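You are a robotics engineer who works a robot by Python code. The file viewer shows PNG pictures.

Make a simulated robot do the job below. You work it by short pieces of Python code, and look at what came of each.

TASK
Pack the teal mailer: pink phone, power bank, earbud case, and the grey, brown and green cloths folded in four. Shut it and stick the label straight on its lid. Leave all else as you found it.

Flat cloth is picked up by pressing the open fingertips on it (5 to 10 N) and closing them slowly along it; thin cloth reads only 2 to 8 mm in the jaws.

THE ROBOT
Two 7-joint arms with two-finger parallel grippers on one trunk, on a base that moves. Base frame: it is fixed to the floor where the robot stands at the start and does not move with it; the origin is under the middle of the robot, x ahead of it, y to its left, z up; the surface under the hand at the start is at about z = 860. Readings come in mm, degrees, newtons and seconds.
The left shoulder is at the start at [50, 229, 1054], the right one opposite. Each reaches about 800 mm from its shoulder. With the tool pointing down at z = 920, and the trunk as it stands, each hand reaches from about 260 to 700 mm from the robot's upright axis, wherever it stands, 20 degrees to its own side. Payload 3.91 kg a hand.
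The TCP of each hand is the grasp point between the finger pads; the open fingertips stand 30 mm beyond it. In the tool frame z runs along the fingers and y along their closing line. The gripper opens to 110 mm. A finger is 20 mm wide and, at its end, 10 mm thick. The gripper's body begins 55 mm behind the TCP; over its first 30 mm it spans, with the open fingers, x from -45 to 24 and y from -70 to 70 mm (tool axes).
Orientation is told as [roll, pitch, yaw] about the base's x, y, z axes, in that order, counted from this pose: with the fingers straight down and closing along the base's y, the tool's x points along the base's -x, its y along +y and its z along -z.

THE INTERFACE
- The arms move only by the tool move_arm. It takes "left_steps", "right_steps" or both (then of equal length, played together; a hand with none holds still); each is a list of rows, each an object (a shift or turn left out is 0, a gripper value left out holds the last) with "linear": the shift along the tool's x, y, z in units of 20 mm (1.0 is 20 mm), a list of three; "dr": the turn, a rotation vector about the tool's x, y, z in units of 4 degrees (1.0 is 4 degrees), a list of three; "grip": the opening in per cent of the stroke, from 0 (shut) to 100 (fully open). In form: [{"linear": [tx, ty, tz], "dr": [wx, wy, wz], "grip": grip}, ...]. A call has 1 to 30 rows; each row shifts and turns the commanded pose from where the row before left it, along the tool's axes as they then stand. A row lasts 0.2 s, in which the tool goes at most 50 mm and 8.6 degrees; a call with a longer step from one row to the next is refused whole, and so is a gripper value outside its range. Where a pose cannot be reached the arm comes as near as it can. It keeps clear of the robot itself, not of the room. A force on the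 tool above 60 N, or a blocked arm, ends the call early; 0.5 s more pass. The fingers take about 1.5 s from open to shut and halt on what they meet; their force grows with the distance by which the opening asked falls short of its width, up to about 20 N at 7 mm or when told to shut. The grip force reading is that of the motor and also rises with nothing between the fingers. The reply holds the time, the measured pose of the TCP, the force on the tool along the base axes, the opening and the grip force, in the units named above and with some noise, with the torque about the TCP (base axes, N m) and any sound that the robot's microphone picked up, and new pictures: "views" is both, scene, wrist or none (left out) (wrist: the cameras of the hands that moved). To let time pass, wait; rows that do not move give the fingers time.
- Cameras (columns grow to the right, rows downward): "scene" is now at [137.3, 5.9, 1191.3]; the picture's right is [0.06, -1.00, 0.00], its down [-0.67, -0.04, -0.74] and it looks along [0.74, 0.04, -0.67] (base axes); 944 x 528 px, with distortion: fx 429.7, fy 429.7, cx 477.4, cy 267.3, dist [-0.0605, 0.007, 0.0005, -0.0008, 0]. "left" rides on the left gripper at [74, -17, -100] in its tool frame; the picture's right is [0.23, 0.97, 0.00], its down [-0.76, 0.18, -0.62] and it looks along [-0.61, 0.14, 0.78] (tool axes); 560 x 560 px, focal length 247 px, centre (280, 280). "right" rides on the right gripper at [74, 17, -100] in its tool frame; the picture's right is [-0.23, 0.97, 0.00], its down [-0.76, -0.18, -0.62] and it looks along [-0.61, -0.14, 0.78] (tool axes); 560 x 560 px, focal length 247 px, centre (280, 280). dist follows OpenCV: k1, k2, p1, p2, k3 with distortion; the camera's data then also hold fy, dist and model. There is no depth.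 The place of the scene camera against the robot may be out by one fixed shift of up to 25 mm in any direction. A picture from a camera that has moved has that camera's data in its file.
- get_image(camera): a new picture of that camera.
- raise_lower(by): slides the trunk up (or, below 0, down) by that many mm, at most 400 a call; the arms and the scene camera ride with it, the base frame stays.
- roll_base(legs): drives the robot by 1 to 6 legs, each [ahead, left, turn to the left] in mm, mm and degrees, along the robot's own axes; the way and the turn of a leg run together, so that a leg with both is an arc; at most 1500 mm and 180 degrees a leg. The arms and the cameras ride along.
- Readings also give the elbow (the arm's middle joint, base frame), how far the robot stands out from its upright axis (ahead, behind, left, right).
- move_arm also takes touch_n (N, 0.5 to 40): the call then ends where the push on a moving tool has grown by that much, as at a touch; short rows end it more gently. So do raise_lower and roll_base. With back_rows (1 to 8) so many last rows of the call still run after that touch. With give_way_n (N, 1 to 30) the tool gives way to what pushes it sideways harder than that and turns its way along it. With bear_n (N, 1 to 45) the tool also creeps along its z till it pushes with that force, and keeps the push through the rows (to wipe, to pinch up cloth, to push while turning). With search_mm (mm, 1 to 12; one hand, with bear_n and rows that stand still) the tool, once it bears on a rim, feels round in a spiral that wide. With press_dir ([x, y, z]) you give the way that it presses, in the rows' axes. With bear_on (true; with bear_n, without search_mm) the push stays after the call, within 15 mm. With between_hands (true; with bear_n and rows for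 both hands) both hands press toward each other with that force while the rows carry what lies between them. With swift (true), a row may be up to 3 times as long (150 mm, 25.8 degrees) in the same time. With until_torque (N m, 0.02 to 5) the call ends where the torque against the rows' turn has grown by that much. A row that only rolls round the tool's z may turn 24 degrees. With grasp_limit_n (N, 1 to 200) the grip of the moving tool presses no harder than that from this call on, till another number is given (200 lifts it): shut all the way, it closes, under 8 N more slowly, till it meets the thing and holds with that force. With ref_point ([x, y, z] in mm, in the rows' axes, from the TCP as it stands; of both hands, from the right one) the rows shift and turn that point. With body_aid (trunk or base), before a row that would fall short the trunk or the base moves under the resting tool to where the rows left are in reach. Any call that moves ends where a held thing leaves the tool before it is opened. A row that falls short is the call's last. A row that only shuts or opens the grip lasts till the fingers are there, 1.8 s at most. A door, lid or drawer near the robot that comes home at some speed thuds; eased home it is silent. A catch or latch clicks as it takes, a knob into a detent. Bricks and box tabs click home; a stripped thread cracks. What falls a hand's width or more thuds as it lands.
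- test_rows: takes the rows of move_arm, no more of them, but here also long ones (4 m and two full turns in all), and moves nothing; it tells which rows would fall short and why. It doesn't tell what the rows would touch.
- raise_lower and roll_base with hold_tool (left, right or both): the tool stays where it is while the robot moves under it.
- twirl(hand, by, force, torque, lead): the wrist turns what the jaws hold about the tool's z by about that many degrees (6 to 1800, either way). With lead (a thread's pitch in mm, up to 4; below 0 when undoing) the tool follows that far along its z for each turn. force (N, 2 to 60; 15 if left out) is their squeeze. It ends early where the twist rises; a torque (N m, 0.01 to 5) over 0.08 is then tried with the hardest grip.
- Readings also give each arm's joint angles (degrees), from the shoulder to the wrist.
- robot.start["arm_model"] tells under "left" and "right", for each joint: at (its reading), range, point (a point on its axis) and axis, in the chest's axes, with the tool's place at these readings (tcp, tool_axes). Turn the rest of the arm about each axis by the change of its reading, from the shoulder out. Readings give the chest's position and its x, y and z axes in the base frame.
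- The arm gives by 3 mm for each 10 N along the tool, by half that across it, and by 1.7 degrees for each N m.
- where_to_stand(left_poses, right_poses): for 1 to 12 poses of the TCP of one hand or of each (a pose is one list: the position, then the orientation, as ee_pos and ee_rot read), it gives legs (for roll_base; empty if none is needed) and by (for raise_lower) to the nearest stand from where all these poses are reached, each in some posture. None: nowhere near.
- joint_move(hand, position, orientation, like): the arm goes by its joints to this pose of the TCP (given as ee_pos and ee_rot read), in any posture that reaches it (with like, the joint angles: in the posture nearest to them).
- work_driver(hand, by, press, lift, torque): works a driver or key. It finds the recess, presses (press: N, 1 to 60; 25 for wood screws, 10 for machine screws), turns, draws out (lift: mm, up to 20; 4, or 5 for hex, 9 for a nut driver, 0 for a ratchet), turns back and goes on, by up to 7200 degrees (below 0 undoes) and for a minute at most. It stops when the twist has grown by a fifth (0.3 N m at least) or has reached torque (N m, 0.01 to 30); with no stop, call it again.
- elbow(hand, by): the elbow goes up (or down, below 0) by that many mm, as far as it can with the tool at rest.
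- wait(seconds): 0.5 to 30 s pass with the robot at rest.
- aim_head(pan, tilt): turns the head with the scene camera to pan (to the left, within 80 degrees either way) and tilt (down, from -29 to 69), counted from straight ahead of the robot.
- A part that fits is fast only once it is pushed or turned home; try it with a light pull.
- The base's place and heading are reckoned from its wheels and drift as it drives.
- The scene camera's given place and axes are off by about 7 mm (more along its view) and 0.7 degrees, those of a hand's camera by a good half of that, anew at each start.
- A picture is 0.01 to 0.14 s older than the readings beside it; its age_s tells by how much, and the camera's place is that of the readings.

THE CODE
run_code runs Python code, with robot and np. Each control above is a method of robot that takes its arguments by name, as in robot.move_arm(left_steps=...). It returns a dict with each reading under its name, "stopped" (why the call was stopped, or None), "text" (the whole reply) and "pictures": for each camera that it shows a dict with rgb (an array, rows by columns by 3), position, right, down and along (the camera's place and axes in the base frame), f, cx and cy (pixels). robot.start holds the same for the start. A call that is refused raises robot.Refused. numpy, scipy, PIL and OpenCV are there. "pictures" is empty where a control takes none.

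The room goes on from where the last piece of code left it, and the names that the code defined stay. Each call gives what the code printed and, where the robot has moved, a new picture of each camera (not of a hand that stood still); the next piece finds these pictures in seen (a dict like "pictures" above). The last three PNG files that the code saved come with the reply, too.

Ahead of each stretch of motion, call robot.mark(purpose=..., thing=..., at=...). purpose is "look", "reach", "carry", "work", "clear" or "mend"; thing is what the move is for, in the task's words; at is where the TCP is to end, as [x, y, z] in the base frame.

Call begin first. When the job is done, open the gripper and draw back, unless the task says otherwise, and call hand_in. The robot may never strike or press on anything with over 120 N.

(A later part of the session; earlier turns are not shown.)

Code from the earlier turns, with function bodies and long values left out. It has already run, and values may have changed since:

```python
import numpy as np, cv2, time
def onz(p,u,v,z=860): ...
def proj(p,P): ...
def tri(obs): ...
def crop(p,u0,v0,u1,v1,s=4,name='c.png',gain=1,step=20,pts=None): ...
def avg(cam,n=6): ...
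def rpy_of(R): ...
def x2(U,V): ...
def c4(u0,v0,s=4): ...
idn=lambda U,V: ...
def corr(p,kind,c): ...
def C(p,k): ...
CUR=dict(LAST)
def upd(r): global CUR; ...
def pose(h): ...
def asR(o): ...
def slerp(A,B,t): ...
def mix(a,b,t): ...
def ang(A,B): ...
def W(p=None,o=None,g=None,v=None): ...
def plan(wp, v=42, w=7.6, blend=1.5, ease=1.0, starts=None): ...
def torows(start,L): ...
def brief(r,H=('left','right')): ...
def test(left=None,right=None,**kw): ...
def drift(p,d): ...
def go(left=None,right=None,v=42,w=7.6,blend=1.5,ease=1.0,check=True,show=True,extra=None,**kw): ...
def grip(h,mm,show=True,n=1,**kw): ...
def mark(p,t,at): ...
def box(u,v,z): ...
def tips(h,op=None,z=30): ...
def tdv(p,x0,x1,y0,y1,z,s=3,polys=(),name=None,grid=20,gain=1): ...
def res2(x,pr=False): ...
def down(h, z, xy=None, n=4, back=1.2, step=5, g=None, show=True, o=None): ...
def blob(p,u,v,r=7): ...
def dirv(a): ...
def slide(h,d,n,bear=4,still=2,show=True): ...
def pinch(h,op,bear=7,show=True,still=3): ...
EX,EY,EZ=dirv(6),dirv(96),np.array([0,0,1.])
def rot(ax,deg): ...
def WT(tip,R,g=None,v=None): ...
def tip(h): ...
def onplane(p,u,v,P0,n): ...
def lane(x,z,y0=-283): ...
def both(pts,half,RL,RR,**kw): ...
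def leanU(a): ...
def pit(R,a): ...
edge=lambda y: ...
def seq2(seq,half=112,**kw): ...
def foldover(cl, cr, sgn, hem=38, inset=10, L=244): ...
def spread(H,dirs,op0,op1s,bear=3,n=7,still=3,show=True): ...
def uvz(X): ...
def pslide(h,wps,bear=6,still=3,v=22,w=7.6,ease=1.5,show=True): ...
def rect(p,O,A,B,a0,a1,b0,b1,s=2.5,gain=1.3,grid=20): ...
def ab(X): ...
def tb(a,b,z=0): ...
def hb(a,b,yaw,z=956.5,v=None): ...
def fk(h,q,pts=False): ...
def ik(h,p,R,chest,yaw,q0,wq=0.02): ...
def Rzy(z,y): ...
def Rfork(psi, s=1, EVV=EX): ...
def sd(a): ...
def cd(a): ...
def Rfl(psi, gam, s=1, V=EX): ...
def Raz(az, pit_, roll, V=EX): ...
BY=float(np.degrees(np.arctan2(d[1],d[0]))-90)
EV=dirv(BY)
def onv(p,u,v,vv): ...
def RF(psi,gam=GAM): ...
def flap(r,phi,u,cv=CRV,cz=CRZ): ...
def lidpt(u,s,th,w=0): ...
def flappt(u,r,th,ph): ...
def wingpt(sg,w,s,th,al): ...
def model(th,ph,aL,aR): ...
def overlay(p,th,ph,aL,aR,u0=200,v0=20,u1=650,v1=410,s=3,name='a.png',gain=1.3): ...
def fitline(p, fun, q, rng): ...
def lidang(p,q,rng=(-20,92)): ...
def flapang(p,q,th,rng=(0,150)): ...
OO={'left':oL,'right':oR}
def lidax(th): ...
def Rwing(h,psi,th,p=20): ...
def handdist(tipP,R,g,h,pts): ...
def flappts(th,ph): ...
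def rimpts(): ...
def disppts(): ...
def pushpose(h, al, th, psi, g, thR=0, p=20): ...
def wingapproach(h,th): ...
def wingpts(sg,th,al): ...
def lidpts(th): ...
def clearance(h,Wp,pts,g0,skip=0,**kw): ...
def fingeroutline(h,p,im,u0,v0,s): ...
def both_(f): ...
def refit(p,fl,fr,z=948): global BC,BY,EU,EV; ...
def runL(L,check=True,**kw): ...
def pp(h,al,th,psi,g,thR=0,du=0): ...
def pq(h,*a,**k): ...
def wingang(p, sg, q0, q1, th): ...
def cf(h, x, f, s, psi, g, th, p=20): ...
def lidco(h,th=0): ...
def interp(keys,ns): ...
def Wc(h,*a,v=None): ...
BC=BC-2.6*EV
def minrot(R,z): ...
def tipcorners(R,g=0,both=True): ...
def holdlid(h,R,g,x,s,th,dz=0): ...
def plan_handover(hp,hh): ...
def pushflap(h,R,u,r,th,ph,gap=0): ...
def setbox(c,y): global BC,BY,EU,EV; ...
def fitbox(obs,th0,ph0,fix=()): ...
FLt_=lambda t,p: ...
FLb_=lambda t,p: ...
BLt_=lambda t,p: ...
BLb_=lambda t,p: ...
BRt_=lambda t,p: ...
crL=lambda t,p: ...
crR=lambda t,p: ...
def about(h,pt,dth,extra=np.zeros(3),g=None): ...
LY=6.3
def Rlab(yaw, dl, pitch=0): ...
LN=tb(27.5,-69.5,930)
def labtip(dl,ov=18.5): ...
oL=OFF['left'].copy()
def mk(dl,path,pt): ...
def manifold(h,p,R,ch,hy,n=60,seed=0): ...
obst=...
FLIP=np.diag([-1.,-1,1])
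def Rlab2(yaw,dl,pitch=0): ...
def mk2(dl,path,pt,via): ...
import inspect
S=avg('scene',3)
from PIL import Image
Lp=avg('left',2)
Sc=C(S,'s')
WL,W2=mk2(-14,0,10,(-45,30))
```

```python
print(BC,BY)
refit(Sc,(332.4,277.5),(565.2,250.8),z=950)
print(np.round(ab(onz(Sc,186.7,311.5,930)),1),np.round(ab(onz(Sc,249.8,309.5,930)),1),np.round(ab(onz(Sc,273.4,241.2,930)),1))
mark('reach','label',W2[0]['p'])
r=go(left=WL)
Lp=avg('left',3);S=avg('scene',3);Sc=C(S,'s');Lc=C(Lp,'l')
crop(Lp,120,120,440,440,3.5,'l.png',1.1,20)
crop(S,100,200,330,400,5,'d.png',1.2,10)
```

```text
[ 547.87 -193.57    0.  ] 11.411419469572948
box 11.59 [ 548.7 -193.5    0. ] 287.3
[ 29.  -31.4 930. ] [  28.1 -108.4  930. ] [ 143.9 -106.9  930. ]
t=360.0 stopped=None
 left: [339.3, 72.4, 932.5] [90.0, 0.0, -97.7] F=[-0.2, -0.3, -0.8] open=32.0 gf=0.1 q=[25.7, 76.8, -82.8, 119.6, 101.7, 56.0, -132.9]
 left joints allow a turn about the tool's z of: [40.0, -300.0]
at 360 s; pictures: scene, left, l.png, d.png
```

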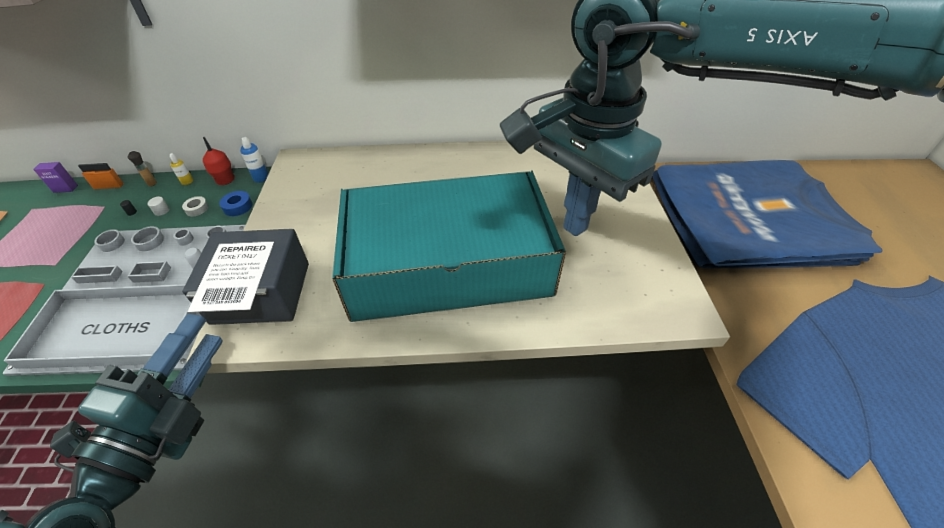

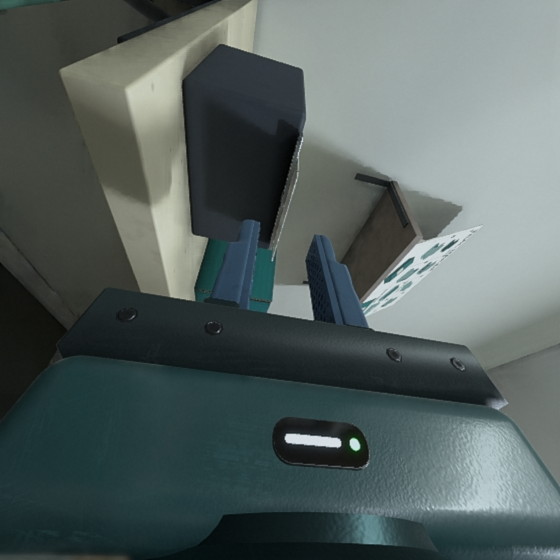

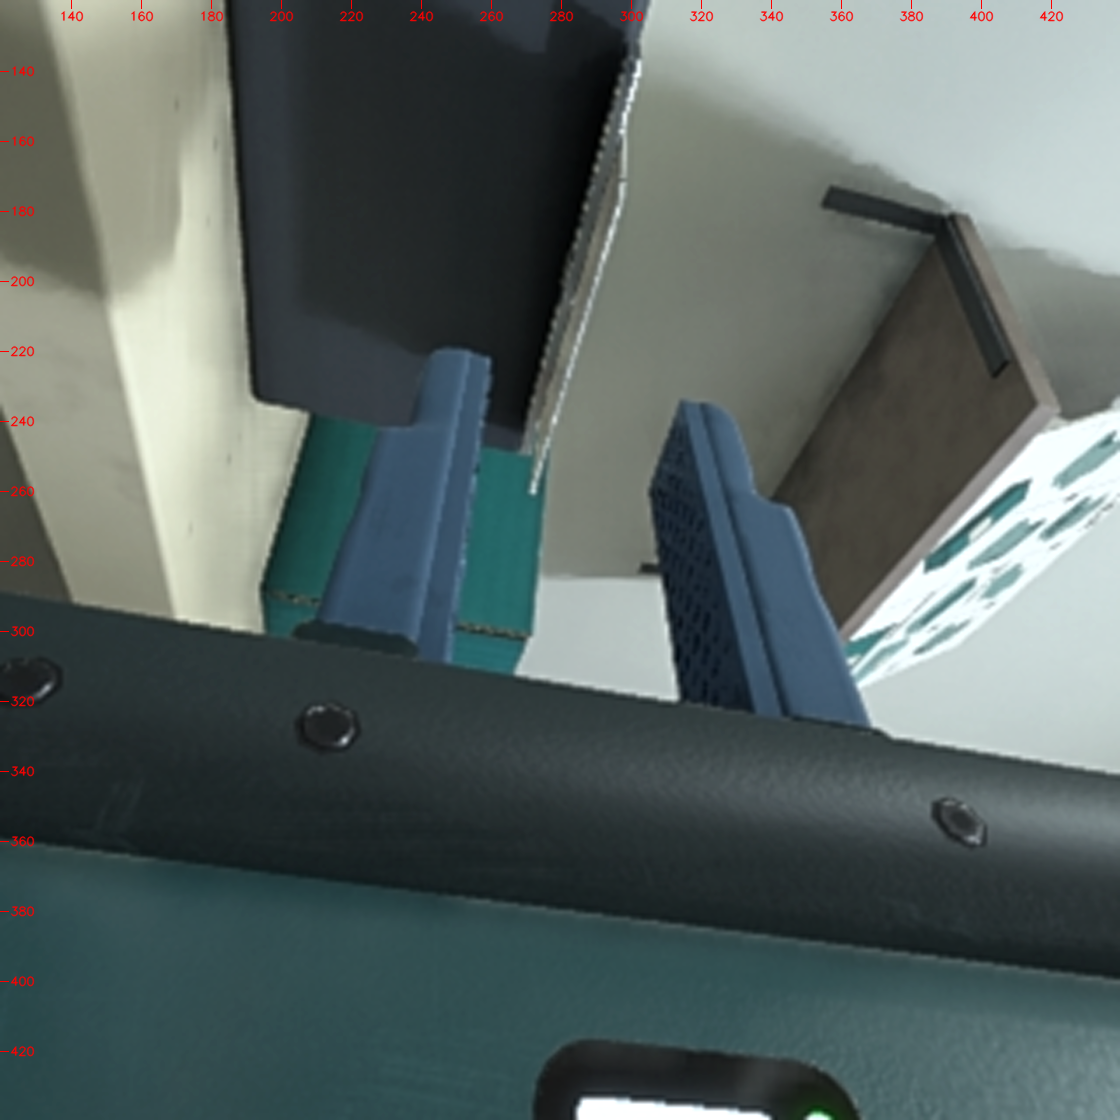

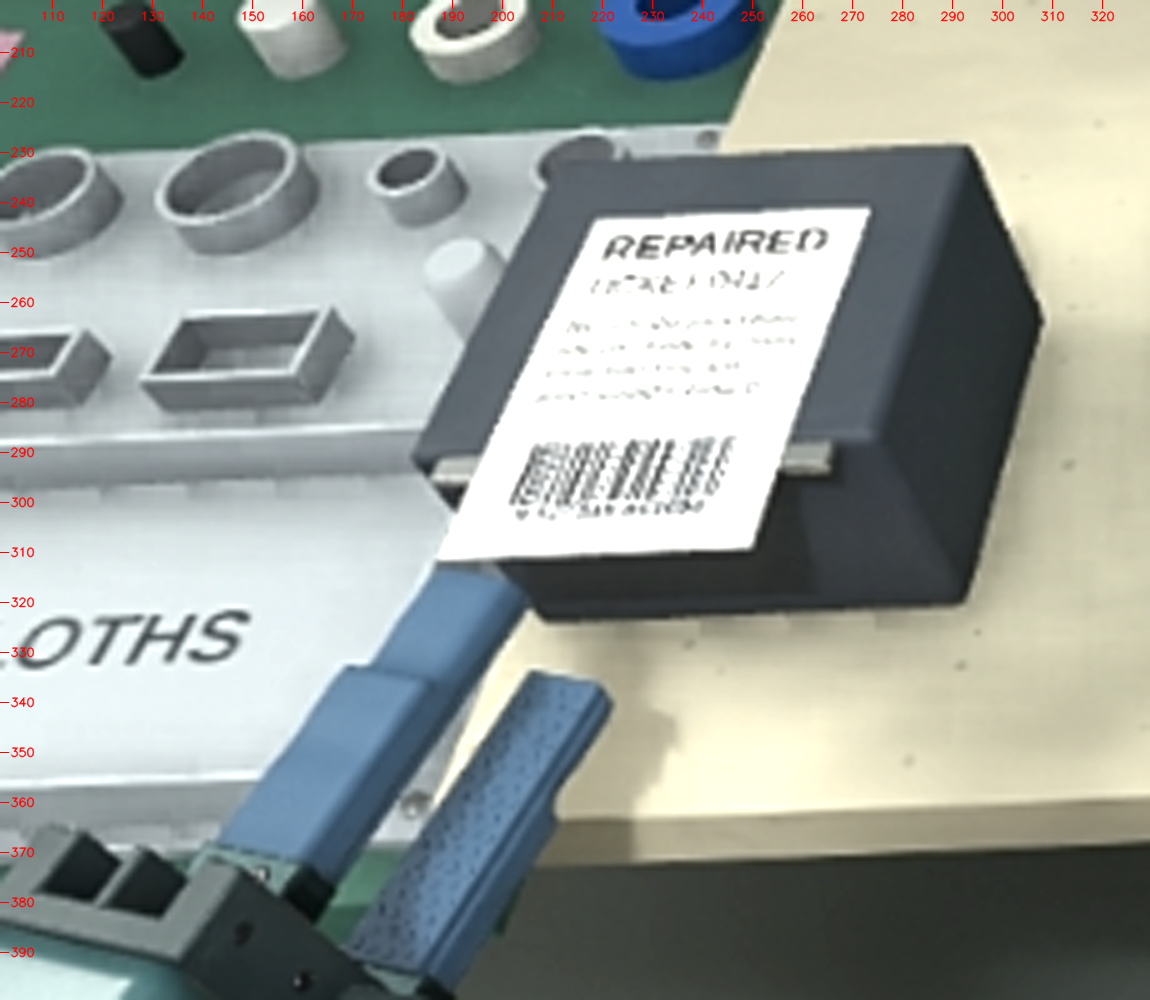

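```python
crop(Lp,250,120,330,280,7,'l.png',1.2,10)
p,R=pose('left');print(R)
for nm,(us,vs),(ul,vl) in [('NL',(186.7,311.5),(298,171)),('NR',(249.8,309.5),(271.8,260.5))]:
    X,e=tri([(Sc,us,vs),(Lc,ul,vl)]);print(nm,np.round(ab(X),1),e,'tool',np.round(R.T@(X-p),1), 'tool(cam-rel)',np.round(R.T@(X-np.array(Lc['position']))+[74,-17,-100],1))
# fingertips as seen
for nm,P in [('lower in',[10,-16,30]),('upper in',[10,16,30]),('upper in2',[-10,16,30])]:
    X=p+R@np.array(P);print(nm,np.round(proj(Lp,X),1),np.round(proj(Lc,X+oL),1),np.round(proj(Lc,X+OO['left']),1),'scene',np.round(proj(Sc,X+OO['left']),1))
for nm,P in [('lower in L',[10,-16,30]),('lower in R',[-10,-16,30]),('upper out L',[10,26,30]),('upper out R',[-10,26,30])]:
    X=p+R@np.array(P);print(nm,np.round(proj(Sc,X+OO['left']),1))
```

```text
[[ 0.13  0.    0.99]
 [ 0.99  0.   -0.13]
 [-0.    1.   -0.  ]]
NL [ 29.2 -30.3 930.2] [0.9, 0.9] tool [37.6 -2.3 47. ] tool(cam-rel) [38.6  2.1 50.6]
NR [  28.4 -107.6  930.5] [1.1, 1.1] tool [-37.7  -2.   64.5] tool(cam-rel) [-36.7   2.5  68.1]
lower in [[256.7 221.6]] [[259.4 220.1]] [[258.7 223.4]] scene [[205.1 333.7]]
upper in [[310.7 233.1]] [[312.3 231.6]] [[311.  234.6]] scene [[192. 318.]]
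upper in2 [[301.2 260.7]] [[302.7 259. ]] [[301.6 261.5]] scene [[207.3 320.7]]
lower in L [[205.1 333.7]]
lower in R [[219.8 336.4]]
upper out L [[187.6 312.7]]
upper out R [[203.1 315.5]]
at 360 s; pictures: l.png
```

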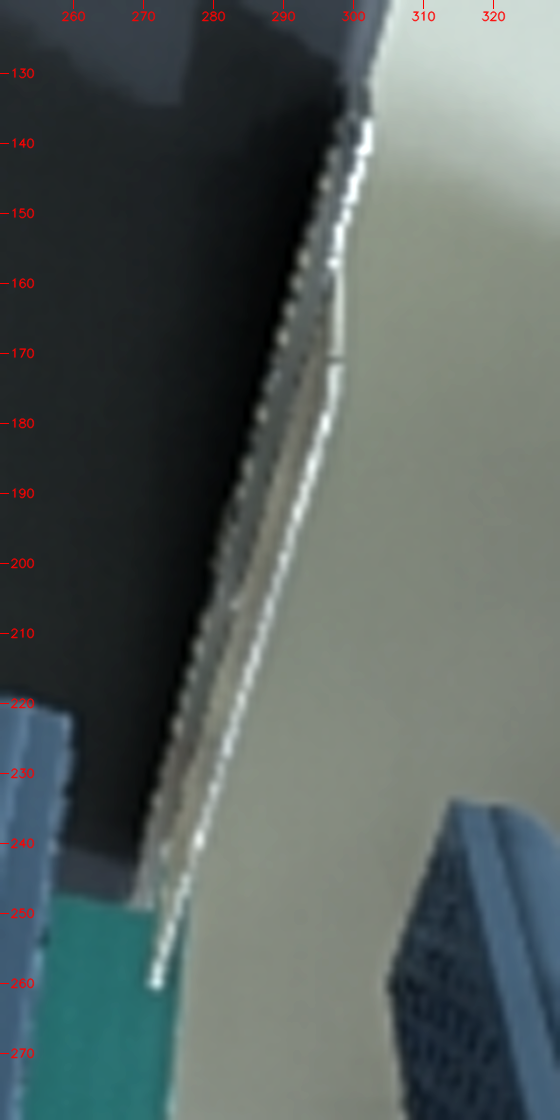

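```python
Rg=W2[0]['o'];gt=W2[0]['p']+30*Rg[:,2]+1.0*EX+2.5*EY+[0,0,-0.2]
print(np.round(ab(gt+OO['left']),1))
mark('reach','label',gt-30*Rg[:,2])
r=go(left=[WT(gt,Rg,g=20)],v=16)
r=grip('left',0)
Lp=avg('left',3);S=avg('scene',3);Sc=C(S,'s');Lc=C(Lp,'l')
crop(Lp,180,120,400,340,5,'l.png',1.1,20)
crop(S,140,215,320,365,7,'d.png',1.1,10)
```

```text
[ 44.6 -71.4 929.8]
t=361.3 stopped=None
 left: [380.1, 69.3, 932.2] [89.9, 0.0, -97.7] F=[0.0, 0.0, -0.6] open=20.0 gf=0.0 q=[29.1, 72.3, -80.0, 115.1, 105.9, 50.7, -134.6]
 left joints allow a turn about the tool's z of: [40.0, -310.0]
t=362.2 stopped=None
 left: [380.6, 69.2, 933.3] [90.2, 0.2, -97.6] F=[-0.3, 0.2, 1.5] open=0.3 gf=19.5 q=[29.1, 72.2, -79.9, 115.0, 105.7, 50.9, -134.7]
 left joints allow a turn about the tool's z of: [40.0, -310.0]
at 362 s; pictures: scene, left, l.png, d.png
```

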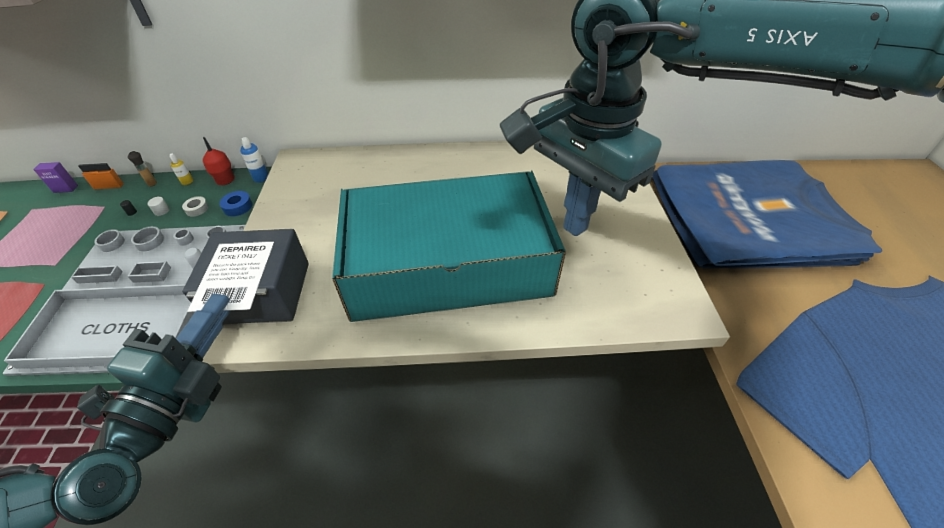

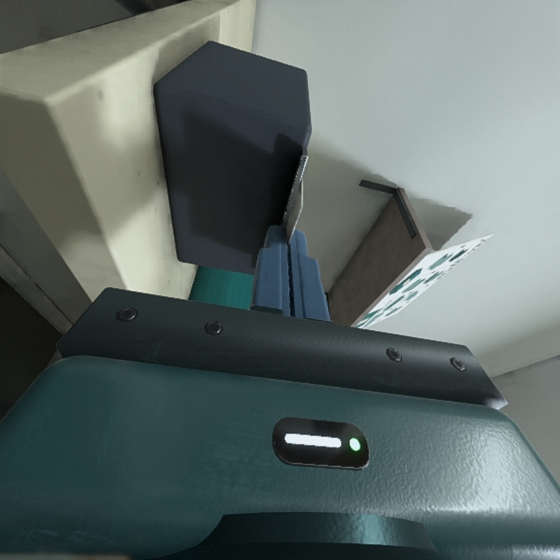

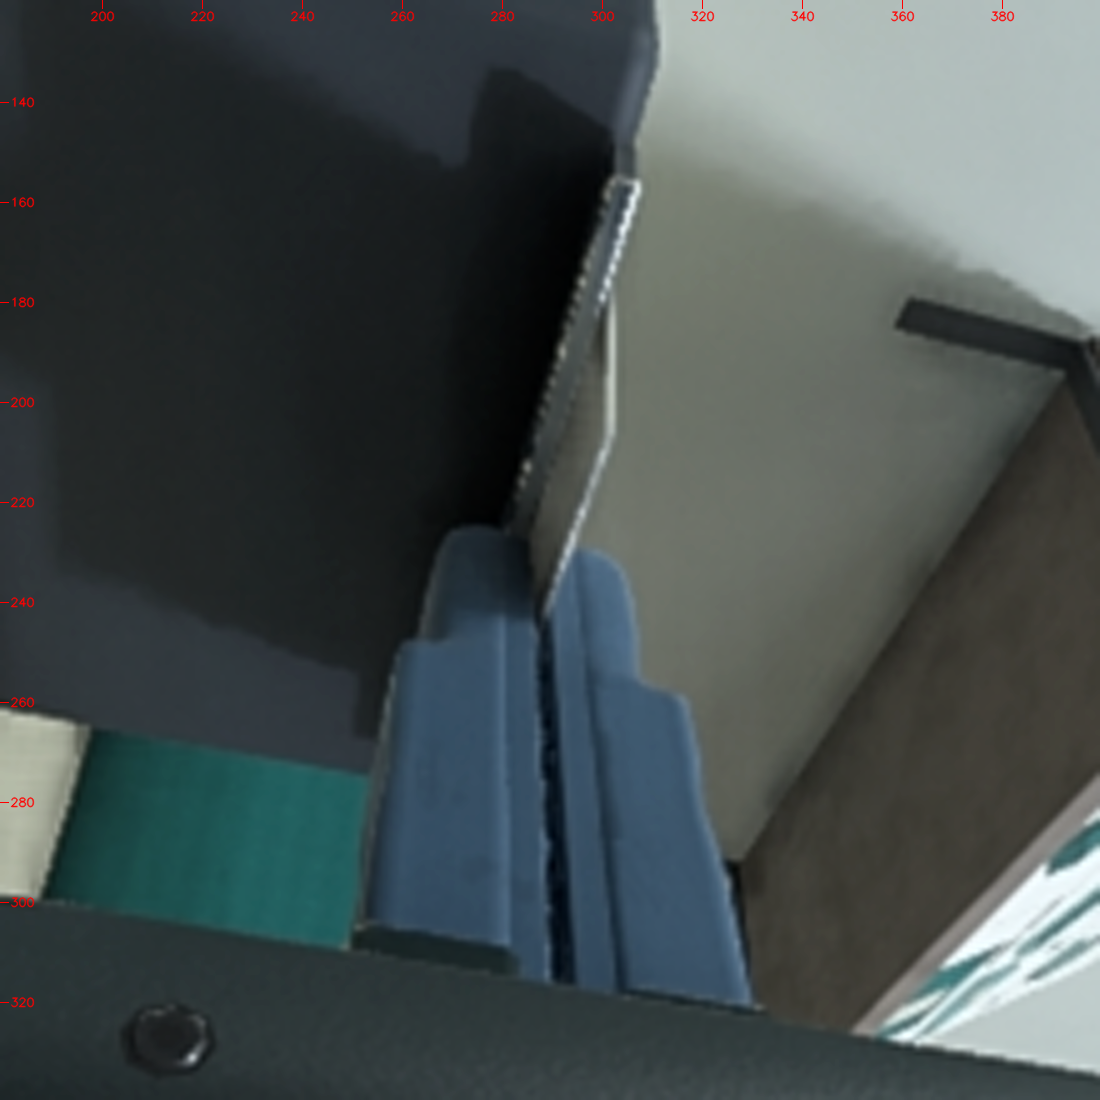

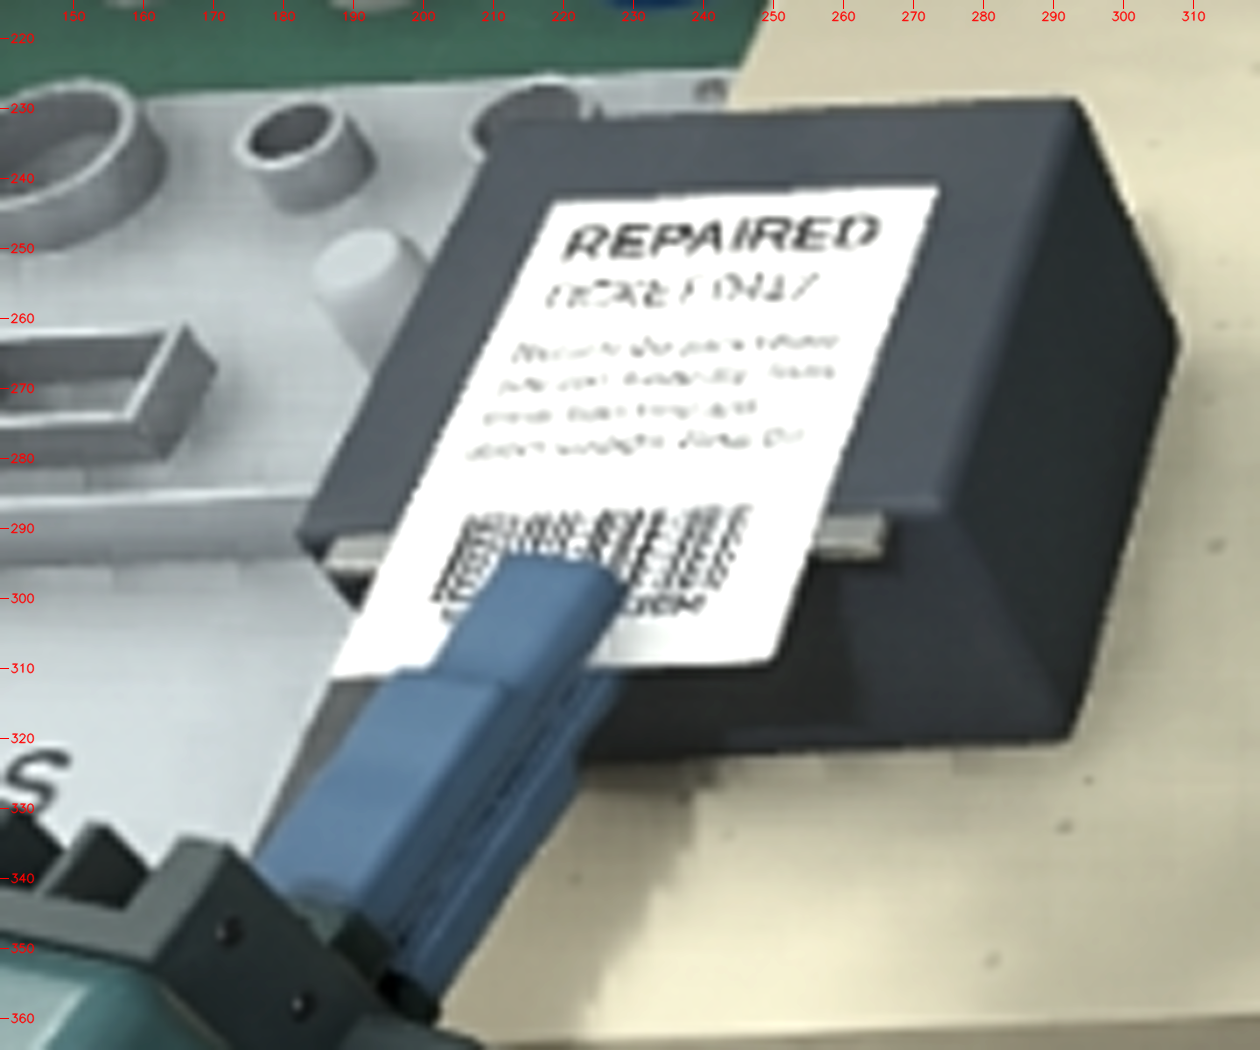

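```python
p0,R0=pose('left');G0=(p0.copy(),R0.copy())
Vl=dirv(LY);axl=np.cross(EZ,Vl)
far=tb(144,-70,930)-OO['left']
def peel(t): 
    Q=rot(axl,t);return far+Q@(p0-far),Q@R0
for t in (5,10,15,20): print(t,np.round(ab(peel(t)[0]+30*peel(t)[1][:,2]),1))
L=[(*peel(t),None) for t in (1.5,4,7,10,12)]
mark('work','label',L[-1][0])
r=runL({'left':L},touch_n=8)
Lp=avg('left',3);S=avg('scene',3);Sc=C(S,'s');Lc=C(Lp,'l')
crop(Lp,180,100,400,320,5,'l.png',1.1,20)
crop(S,140,215,320,365,7,'d.png',1.1,10)
```

```text
5 [ 45.  -70.2 942. ]
10 [ 46.2 -70.2 950.6]
15 [ 48.2 -70.2 959. ]
20 [ 50.9 -70.2 967.2]
t=363.8 stopped=None
 left: [383.8, 69.9, 959.2] [78.6, -2.8, -97.5] F=[0.2, 0.0, -1.0] open=0.3 gf=19.6 q=[34.8, 78.8, -77.5, 124.3, 129.9, 39.9, -148.1]
 left joints allow a turn about the tool's z of: [20.0, -360.0]
at 364 s; pictures: scene, left, l.png, d.png
```

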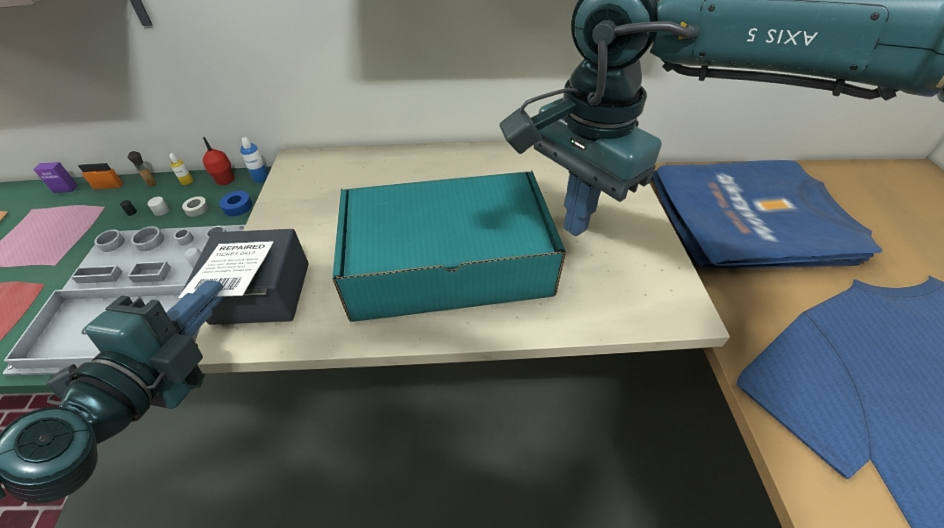

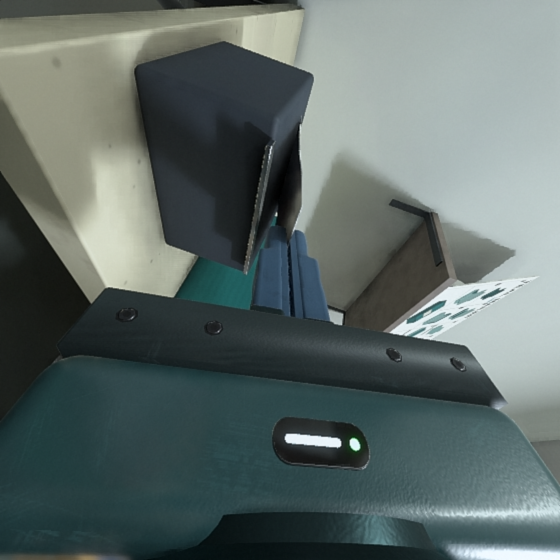

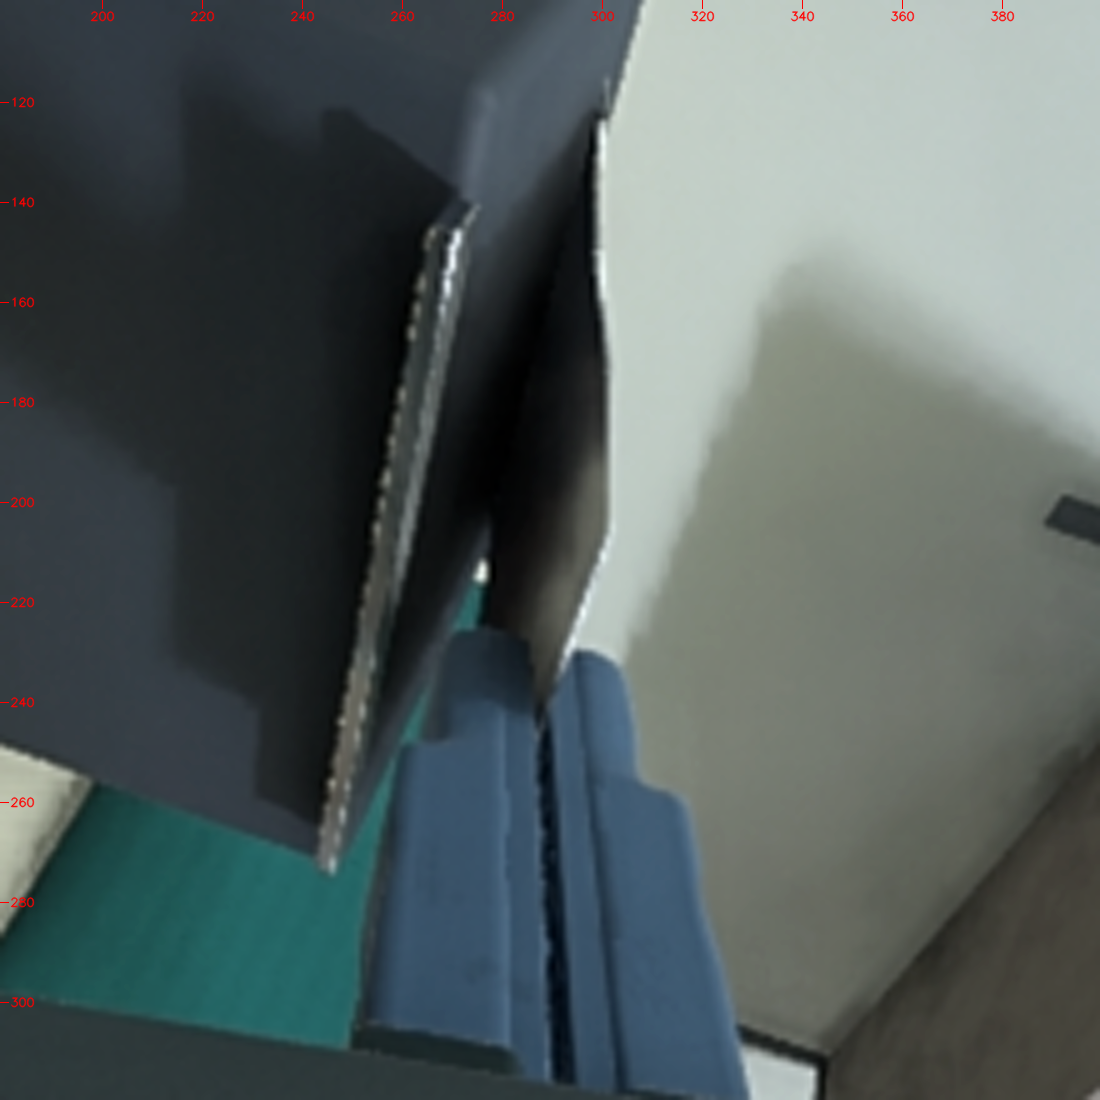

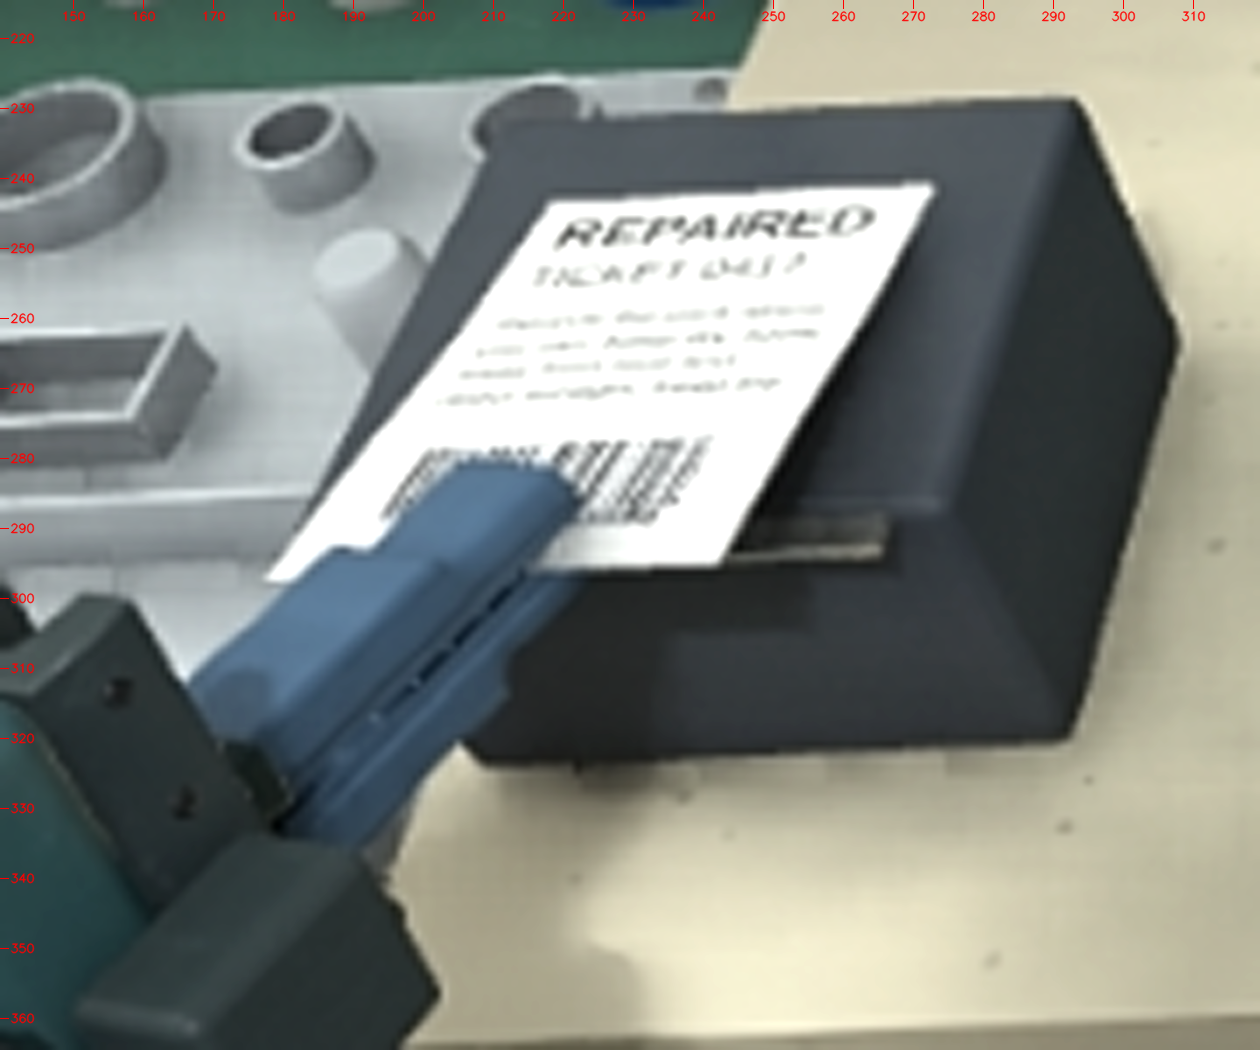

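```python
dl=-14
U0=11
def carry(zc,p1,p2,pt):
    return [WT(tb(42,-85,zc-5),Rlab2(LY,dl,p1)),WT(tb(70,-220,zc),Rlab2(BY,dl,p2)),WT(box(U0,-42,zc-5),Rlab2(BY,dl,p2)),WT(box(U0,-42,966),Rlab2(BY,dl,pt)),WT(box(U0,-90,975+pt*.7),Rlab2(BY,dl,pt))]
for zc in (995,1010,1030):
  for p1,p2,pt in [(0,0,10),(5,5,10),(10,10,10),(-8,-8,10),(10,10,20)]:
    print(zc,p1,p2,pt,test(left=carry(zc,p1,p2,pt))['text'][:200])
```

```text
995 0 0 10 every row is in reach
995 5 5 10 every row is in reach
995 10 10 10 every row is in reach
995 -8 -8 10 every row is in reach
995 10 10 20 left hand would fall short: row 10, 11 (row 10: joint 5, 7 at its end (1 is at the shoulder); short by 7.0 mm and 5.0 degrees; another posture of the arm reaches the last pose; with body_aid the robot
1010 0 0 10 every row is in reach
1010 5 5 10 every row is in reach
1010 10 10 10 every row is in reach
1010 -8 -8 10 every row is in reach
1010 10 10 20 left hand would fall short: row 10, 11 (row 10: joint 5, 7 at its end (1 is at the shoulder); short by 17.0 mm and 6.0 degrees; another posture of the arm reaches the last pose; with body_aid the robo
1030 0 0 10 every row is in reach
1030 5 5 10 every row is in reach
1030 10 10 10 every row is in reach
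1030 -8 -8 10 every row is in reach
1030 10 10 20 left hand would fall short: row 10, 11 (row 10: joint 5, 7 at its end (1 is at the shoulder); short by 28.0 mm and 3.0 degrees; another posture of the arm reaches the last pose; with body_aid the robo
at 364 s; pictures: scene
```

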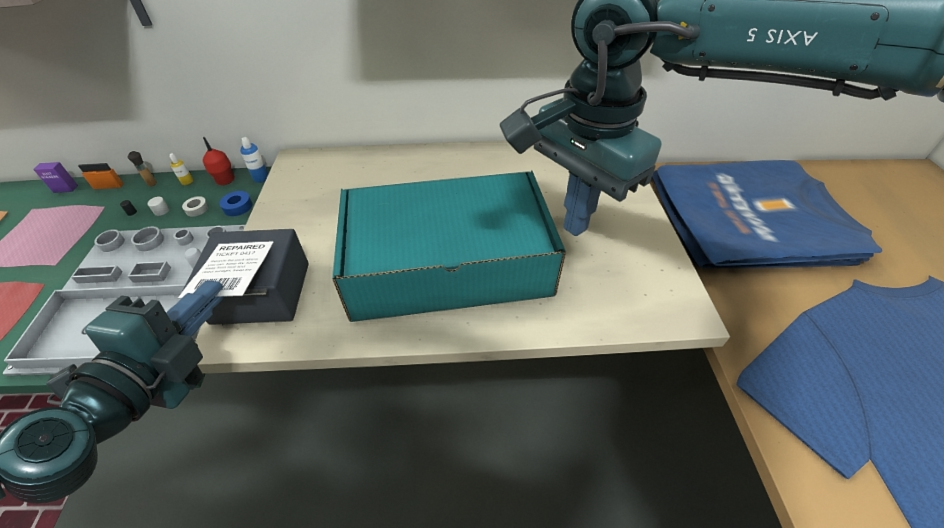

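```python
Wc=[WT(tb(50,-74,975),Rlab2(LY,dl,8)),WT(tb(56,-105,1005),Rlab2(LY+1.5,dl,0))]
mark('carry','label',Wc[-1]['p'])
r=go(left=Wc,v=12,touch_n=6)
Lp=avg('left',3);S=avg('scene',3);Sc=C(S,'s');Lc=C(Lp,'l')
crop(Lp,180,80,400,300,5,'l.png',1.1,20)
crop(S,130,170,330,340,6,'d.png',1.1,10)
```

```text
t=366.7 stopped=None
 left: [395.9, 34.3, 1004.4] [89.7, 0.3, -96.2] F=[0.2, 0.2, -0.7] open=0.3 gf=20.3 q=[35.2, 72.9, -75.8, 127.4, 125.7, 50.2, -153.9]
 left joints allow a turn about the tool's z of: [20.0, -360.0]
at 367 s; pictures: scene, left, l.png, d.png
```

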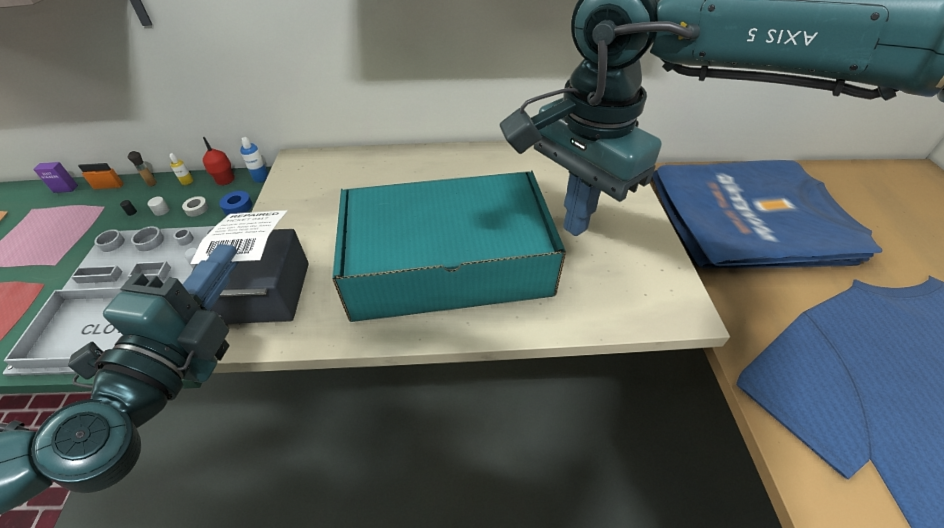

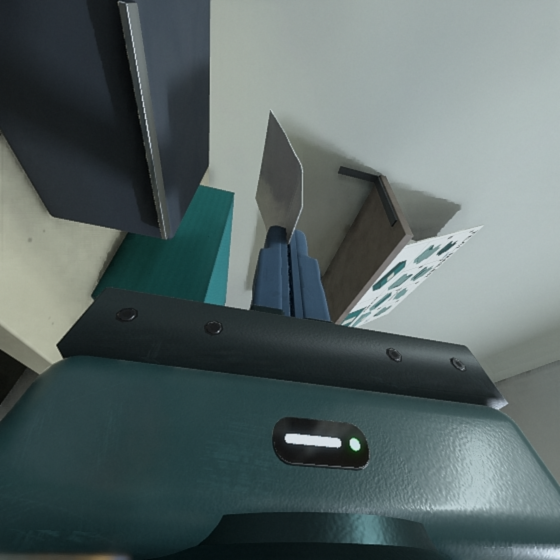

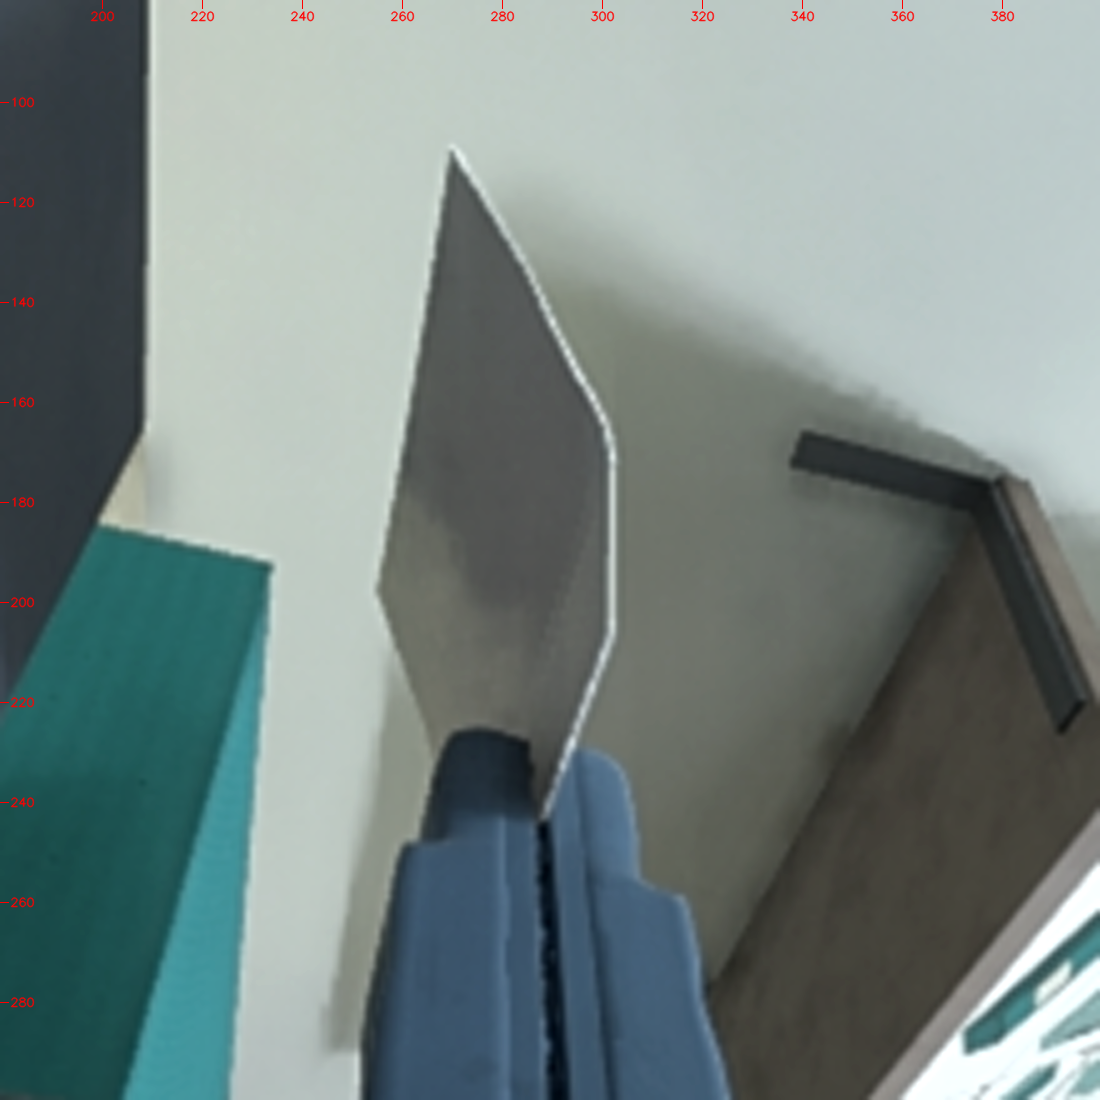

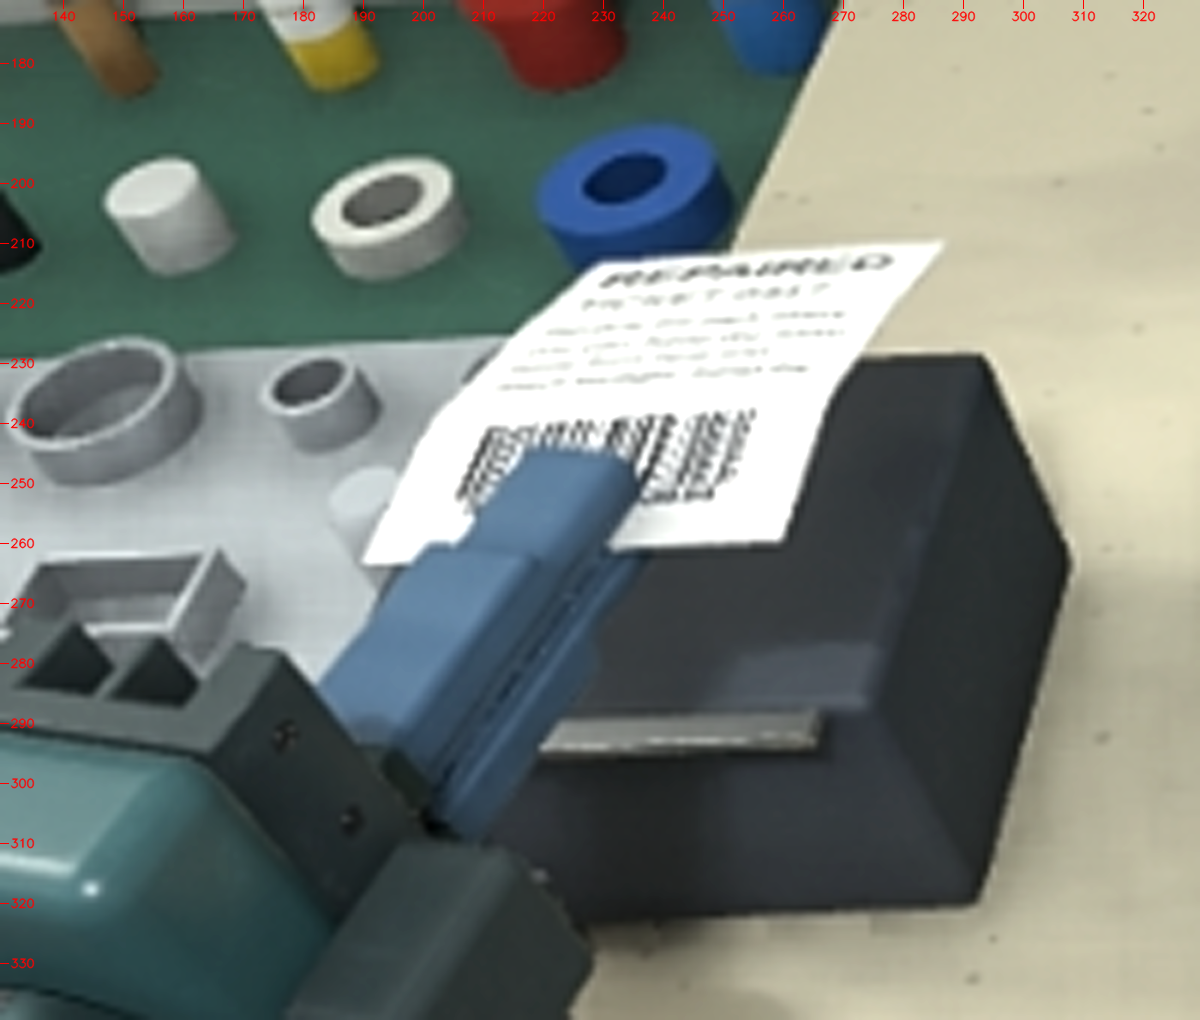

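```python
PT={}
for nm,(us,vs),(ul,vl) in [('FL',(229,213),(270,109)),('FR',(287,209.6),(255,197.5)),('NL',(189.6,263.5),(302,207)),('H1L',(200.5,241),(302,167.5)),('H2L',(214,225.5),(284.5,133))]:
    X,e=tri([(Sc,us,vs),(Lc,ul,vl)]);PT[nm]=X;print(nm,np.round(ab(X),1),e)
PT['NR']=onz(Sc,260,259.6,PT['NL'][2]);print(np.round(ab(PT['NR']),1))
yw=lambda d: np.degrees(np.arctan2(d[1],d[0]))
print(yw(PT['FL']-PT['NL']),yw(PT['FR']-PT['NR']),yw(PT['FL']-PT['FR'])-90,yw(PT['NL']-PT['NR'])-90, yw(pose('left')[1][:,2])-dl)
print(np.round(ab(tip('left')+OO['left']),1))
```

```text
FL [147.6 -65.  979.8] [0.0, 0.0]
FR [ 150.1 -139.6  979.4] [0.3, 0.3]
NL [  37.9  -67.4 1002.9] [0.3, 0.3]
H1L [  72.9  -66.2 1002.8] [0.4, 0.4]
H2L [110.1 -64.4 992. ] [0.4, 0.4]
[  38.8 -144.7 1002.9]
7.239668326775255 8.656222363986352 7.914964907195781 6.67918852983064 7.801570803503875
[  56.6 -107.  1002. ]
at 367 s; pictures: none, as the robot has not moved
```

```python
def Rpress(yaw,tilt=0):  # tool down, leaning its tip away from the robot by tilt
    return rot(np.cross(EZ,EV),-tilt)@asR([0,0,yaw])
print(np.round(Rpress(BY,15)[:,2],2))
for yaw in (BY,BY-90):
  for t in (0,10,20):
    Rr=Rpress(yaw,t)
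    Wr=[WT(box(70,20,1010),slerp(pose('right')[1],Rr,.6)),WT(box(U0,42,985),Rr),WT(box(U0,48,945),Rr),WT(box(U0,-52,941),Rr),WT(box(U0,-52,990),Rr)]
    print(round(yaw),t,test(right=Wr)['text'][:250])
```

```text
[ 0.25  0.05 -0.97]
12 0 right hand would fall short: row 8, 9 (row 8: joint 4 at its end (1 is at the shoulder); short by 10.0 mm and 3.0 degrees; another posture of the arm reaches the last pose; with body_aid the robot looks for a place from which the rows are in reach)
12 10 every row is in reach
12 20 every row is in reach
-78 0 right hand would fall short: row 6 (row 6: the arm is stretched; short by 27.0 mm and 4.0 degrees; another posture of the arm reaches the last pose; with body_aid the robot looks for a place from which the rows are in reach)
-78 10 every row is in reach
-78 20 every row is in reach
at 367 s; pictures: scene
```

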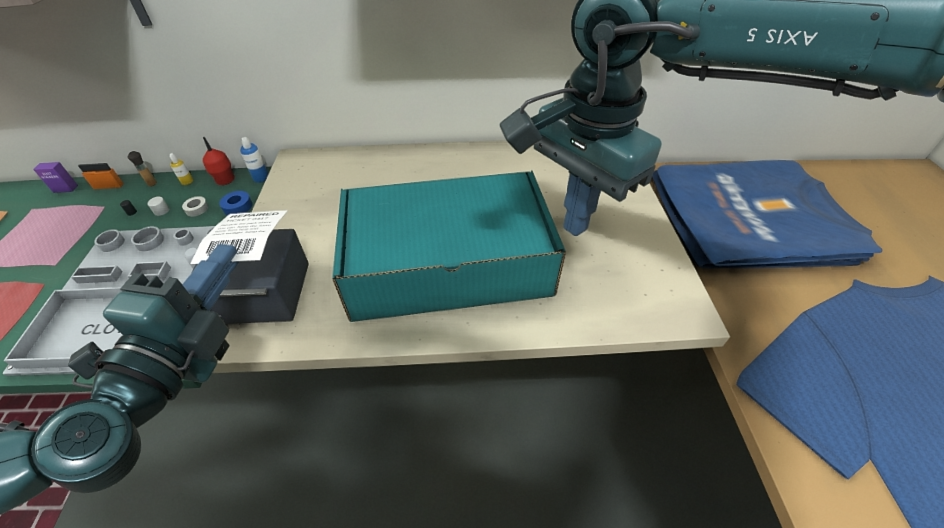

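```python
Rr=Rpress(BY,12)
VT=-57.5+18+1.0   # tips' v: label's near edge is 18 mm behind the tips
Wc=[WT(tb(72,-220,1005),Rlab2(BY,dl,0)),WT(box(U0+1,VT,992)-OO['left']*[1,1,0],Rlab2(BY,dl,1))]
Wr=[WT(box(120,-5,1012),slerp(pose('right')[1],Rr,.5)),WT(box(75,42,1005),Rr)]
print(test(left=Wc,right=Wr)['text'])
mark('carry','label',Wc[-1]['p'])
r=go(left=Wc,right=Wr,v=28,ease=2)
Lp=avg('left',3);Rp=avg('right',3);S=avg('scene',3);Sc=C(S,'s');Lc=C(Lp,'l');Rc_=C(Rp,'r')
crop(Lp,180,80,400,300,5,'l.png',1.1,20)
crop(S,320,150,580,330,5,'d.png',1.1,10)
```

```text
every row is in reach
t=369.7 stopped=None
 left: [483.0, -210.2, 994.1] [89.2, -0.3, -92.4] F=[0.0, 0.2, -0.7] open=0.3 gf=20.5 q=[57.3, 20.7, -94.3, 104.0, 145.6, 78.5, -172.6]
 right: [598.4, -259.7, 1034.3] [0.0, -11.8, 11.7] F=[0.0, -0.1, -0.1] open=0.0 gf=0.0 q=[97.0, 8.2, -102.4, 51.7, -84.7, 76.0, -142.6]
 left joints allow a turn about the tool's z of: [20.0, -220.0]
 right joints allow a turn about the tool's z of: [320.0, -30.0]
at 370 s; pictures: scene, right, left, l.png, d.png
```

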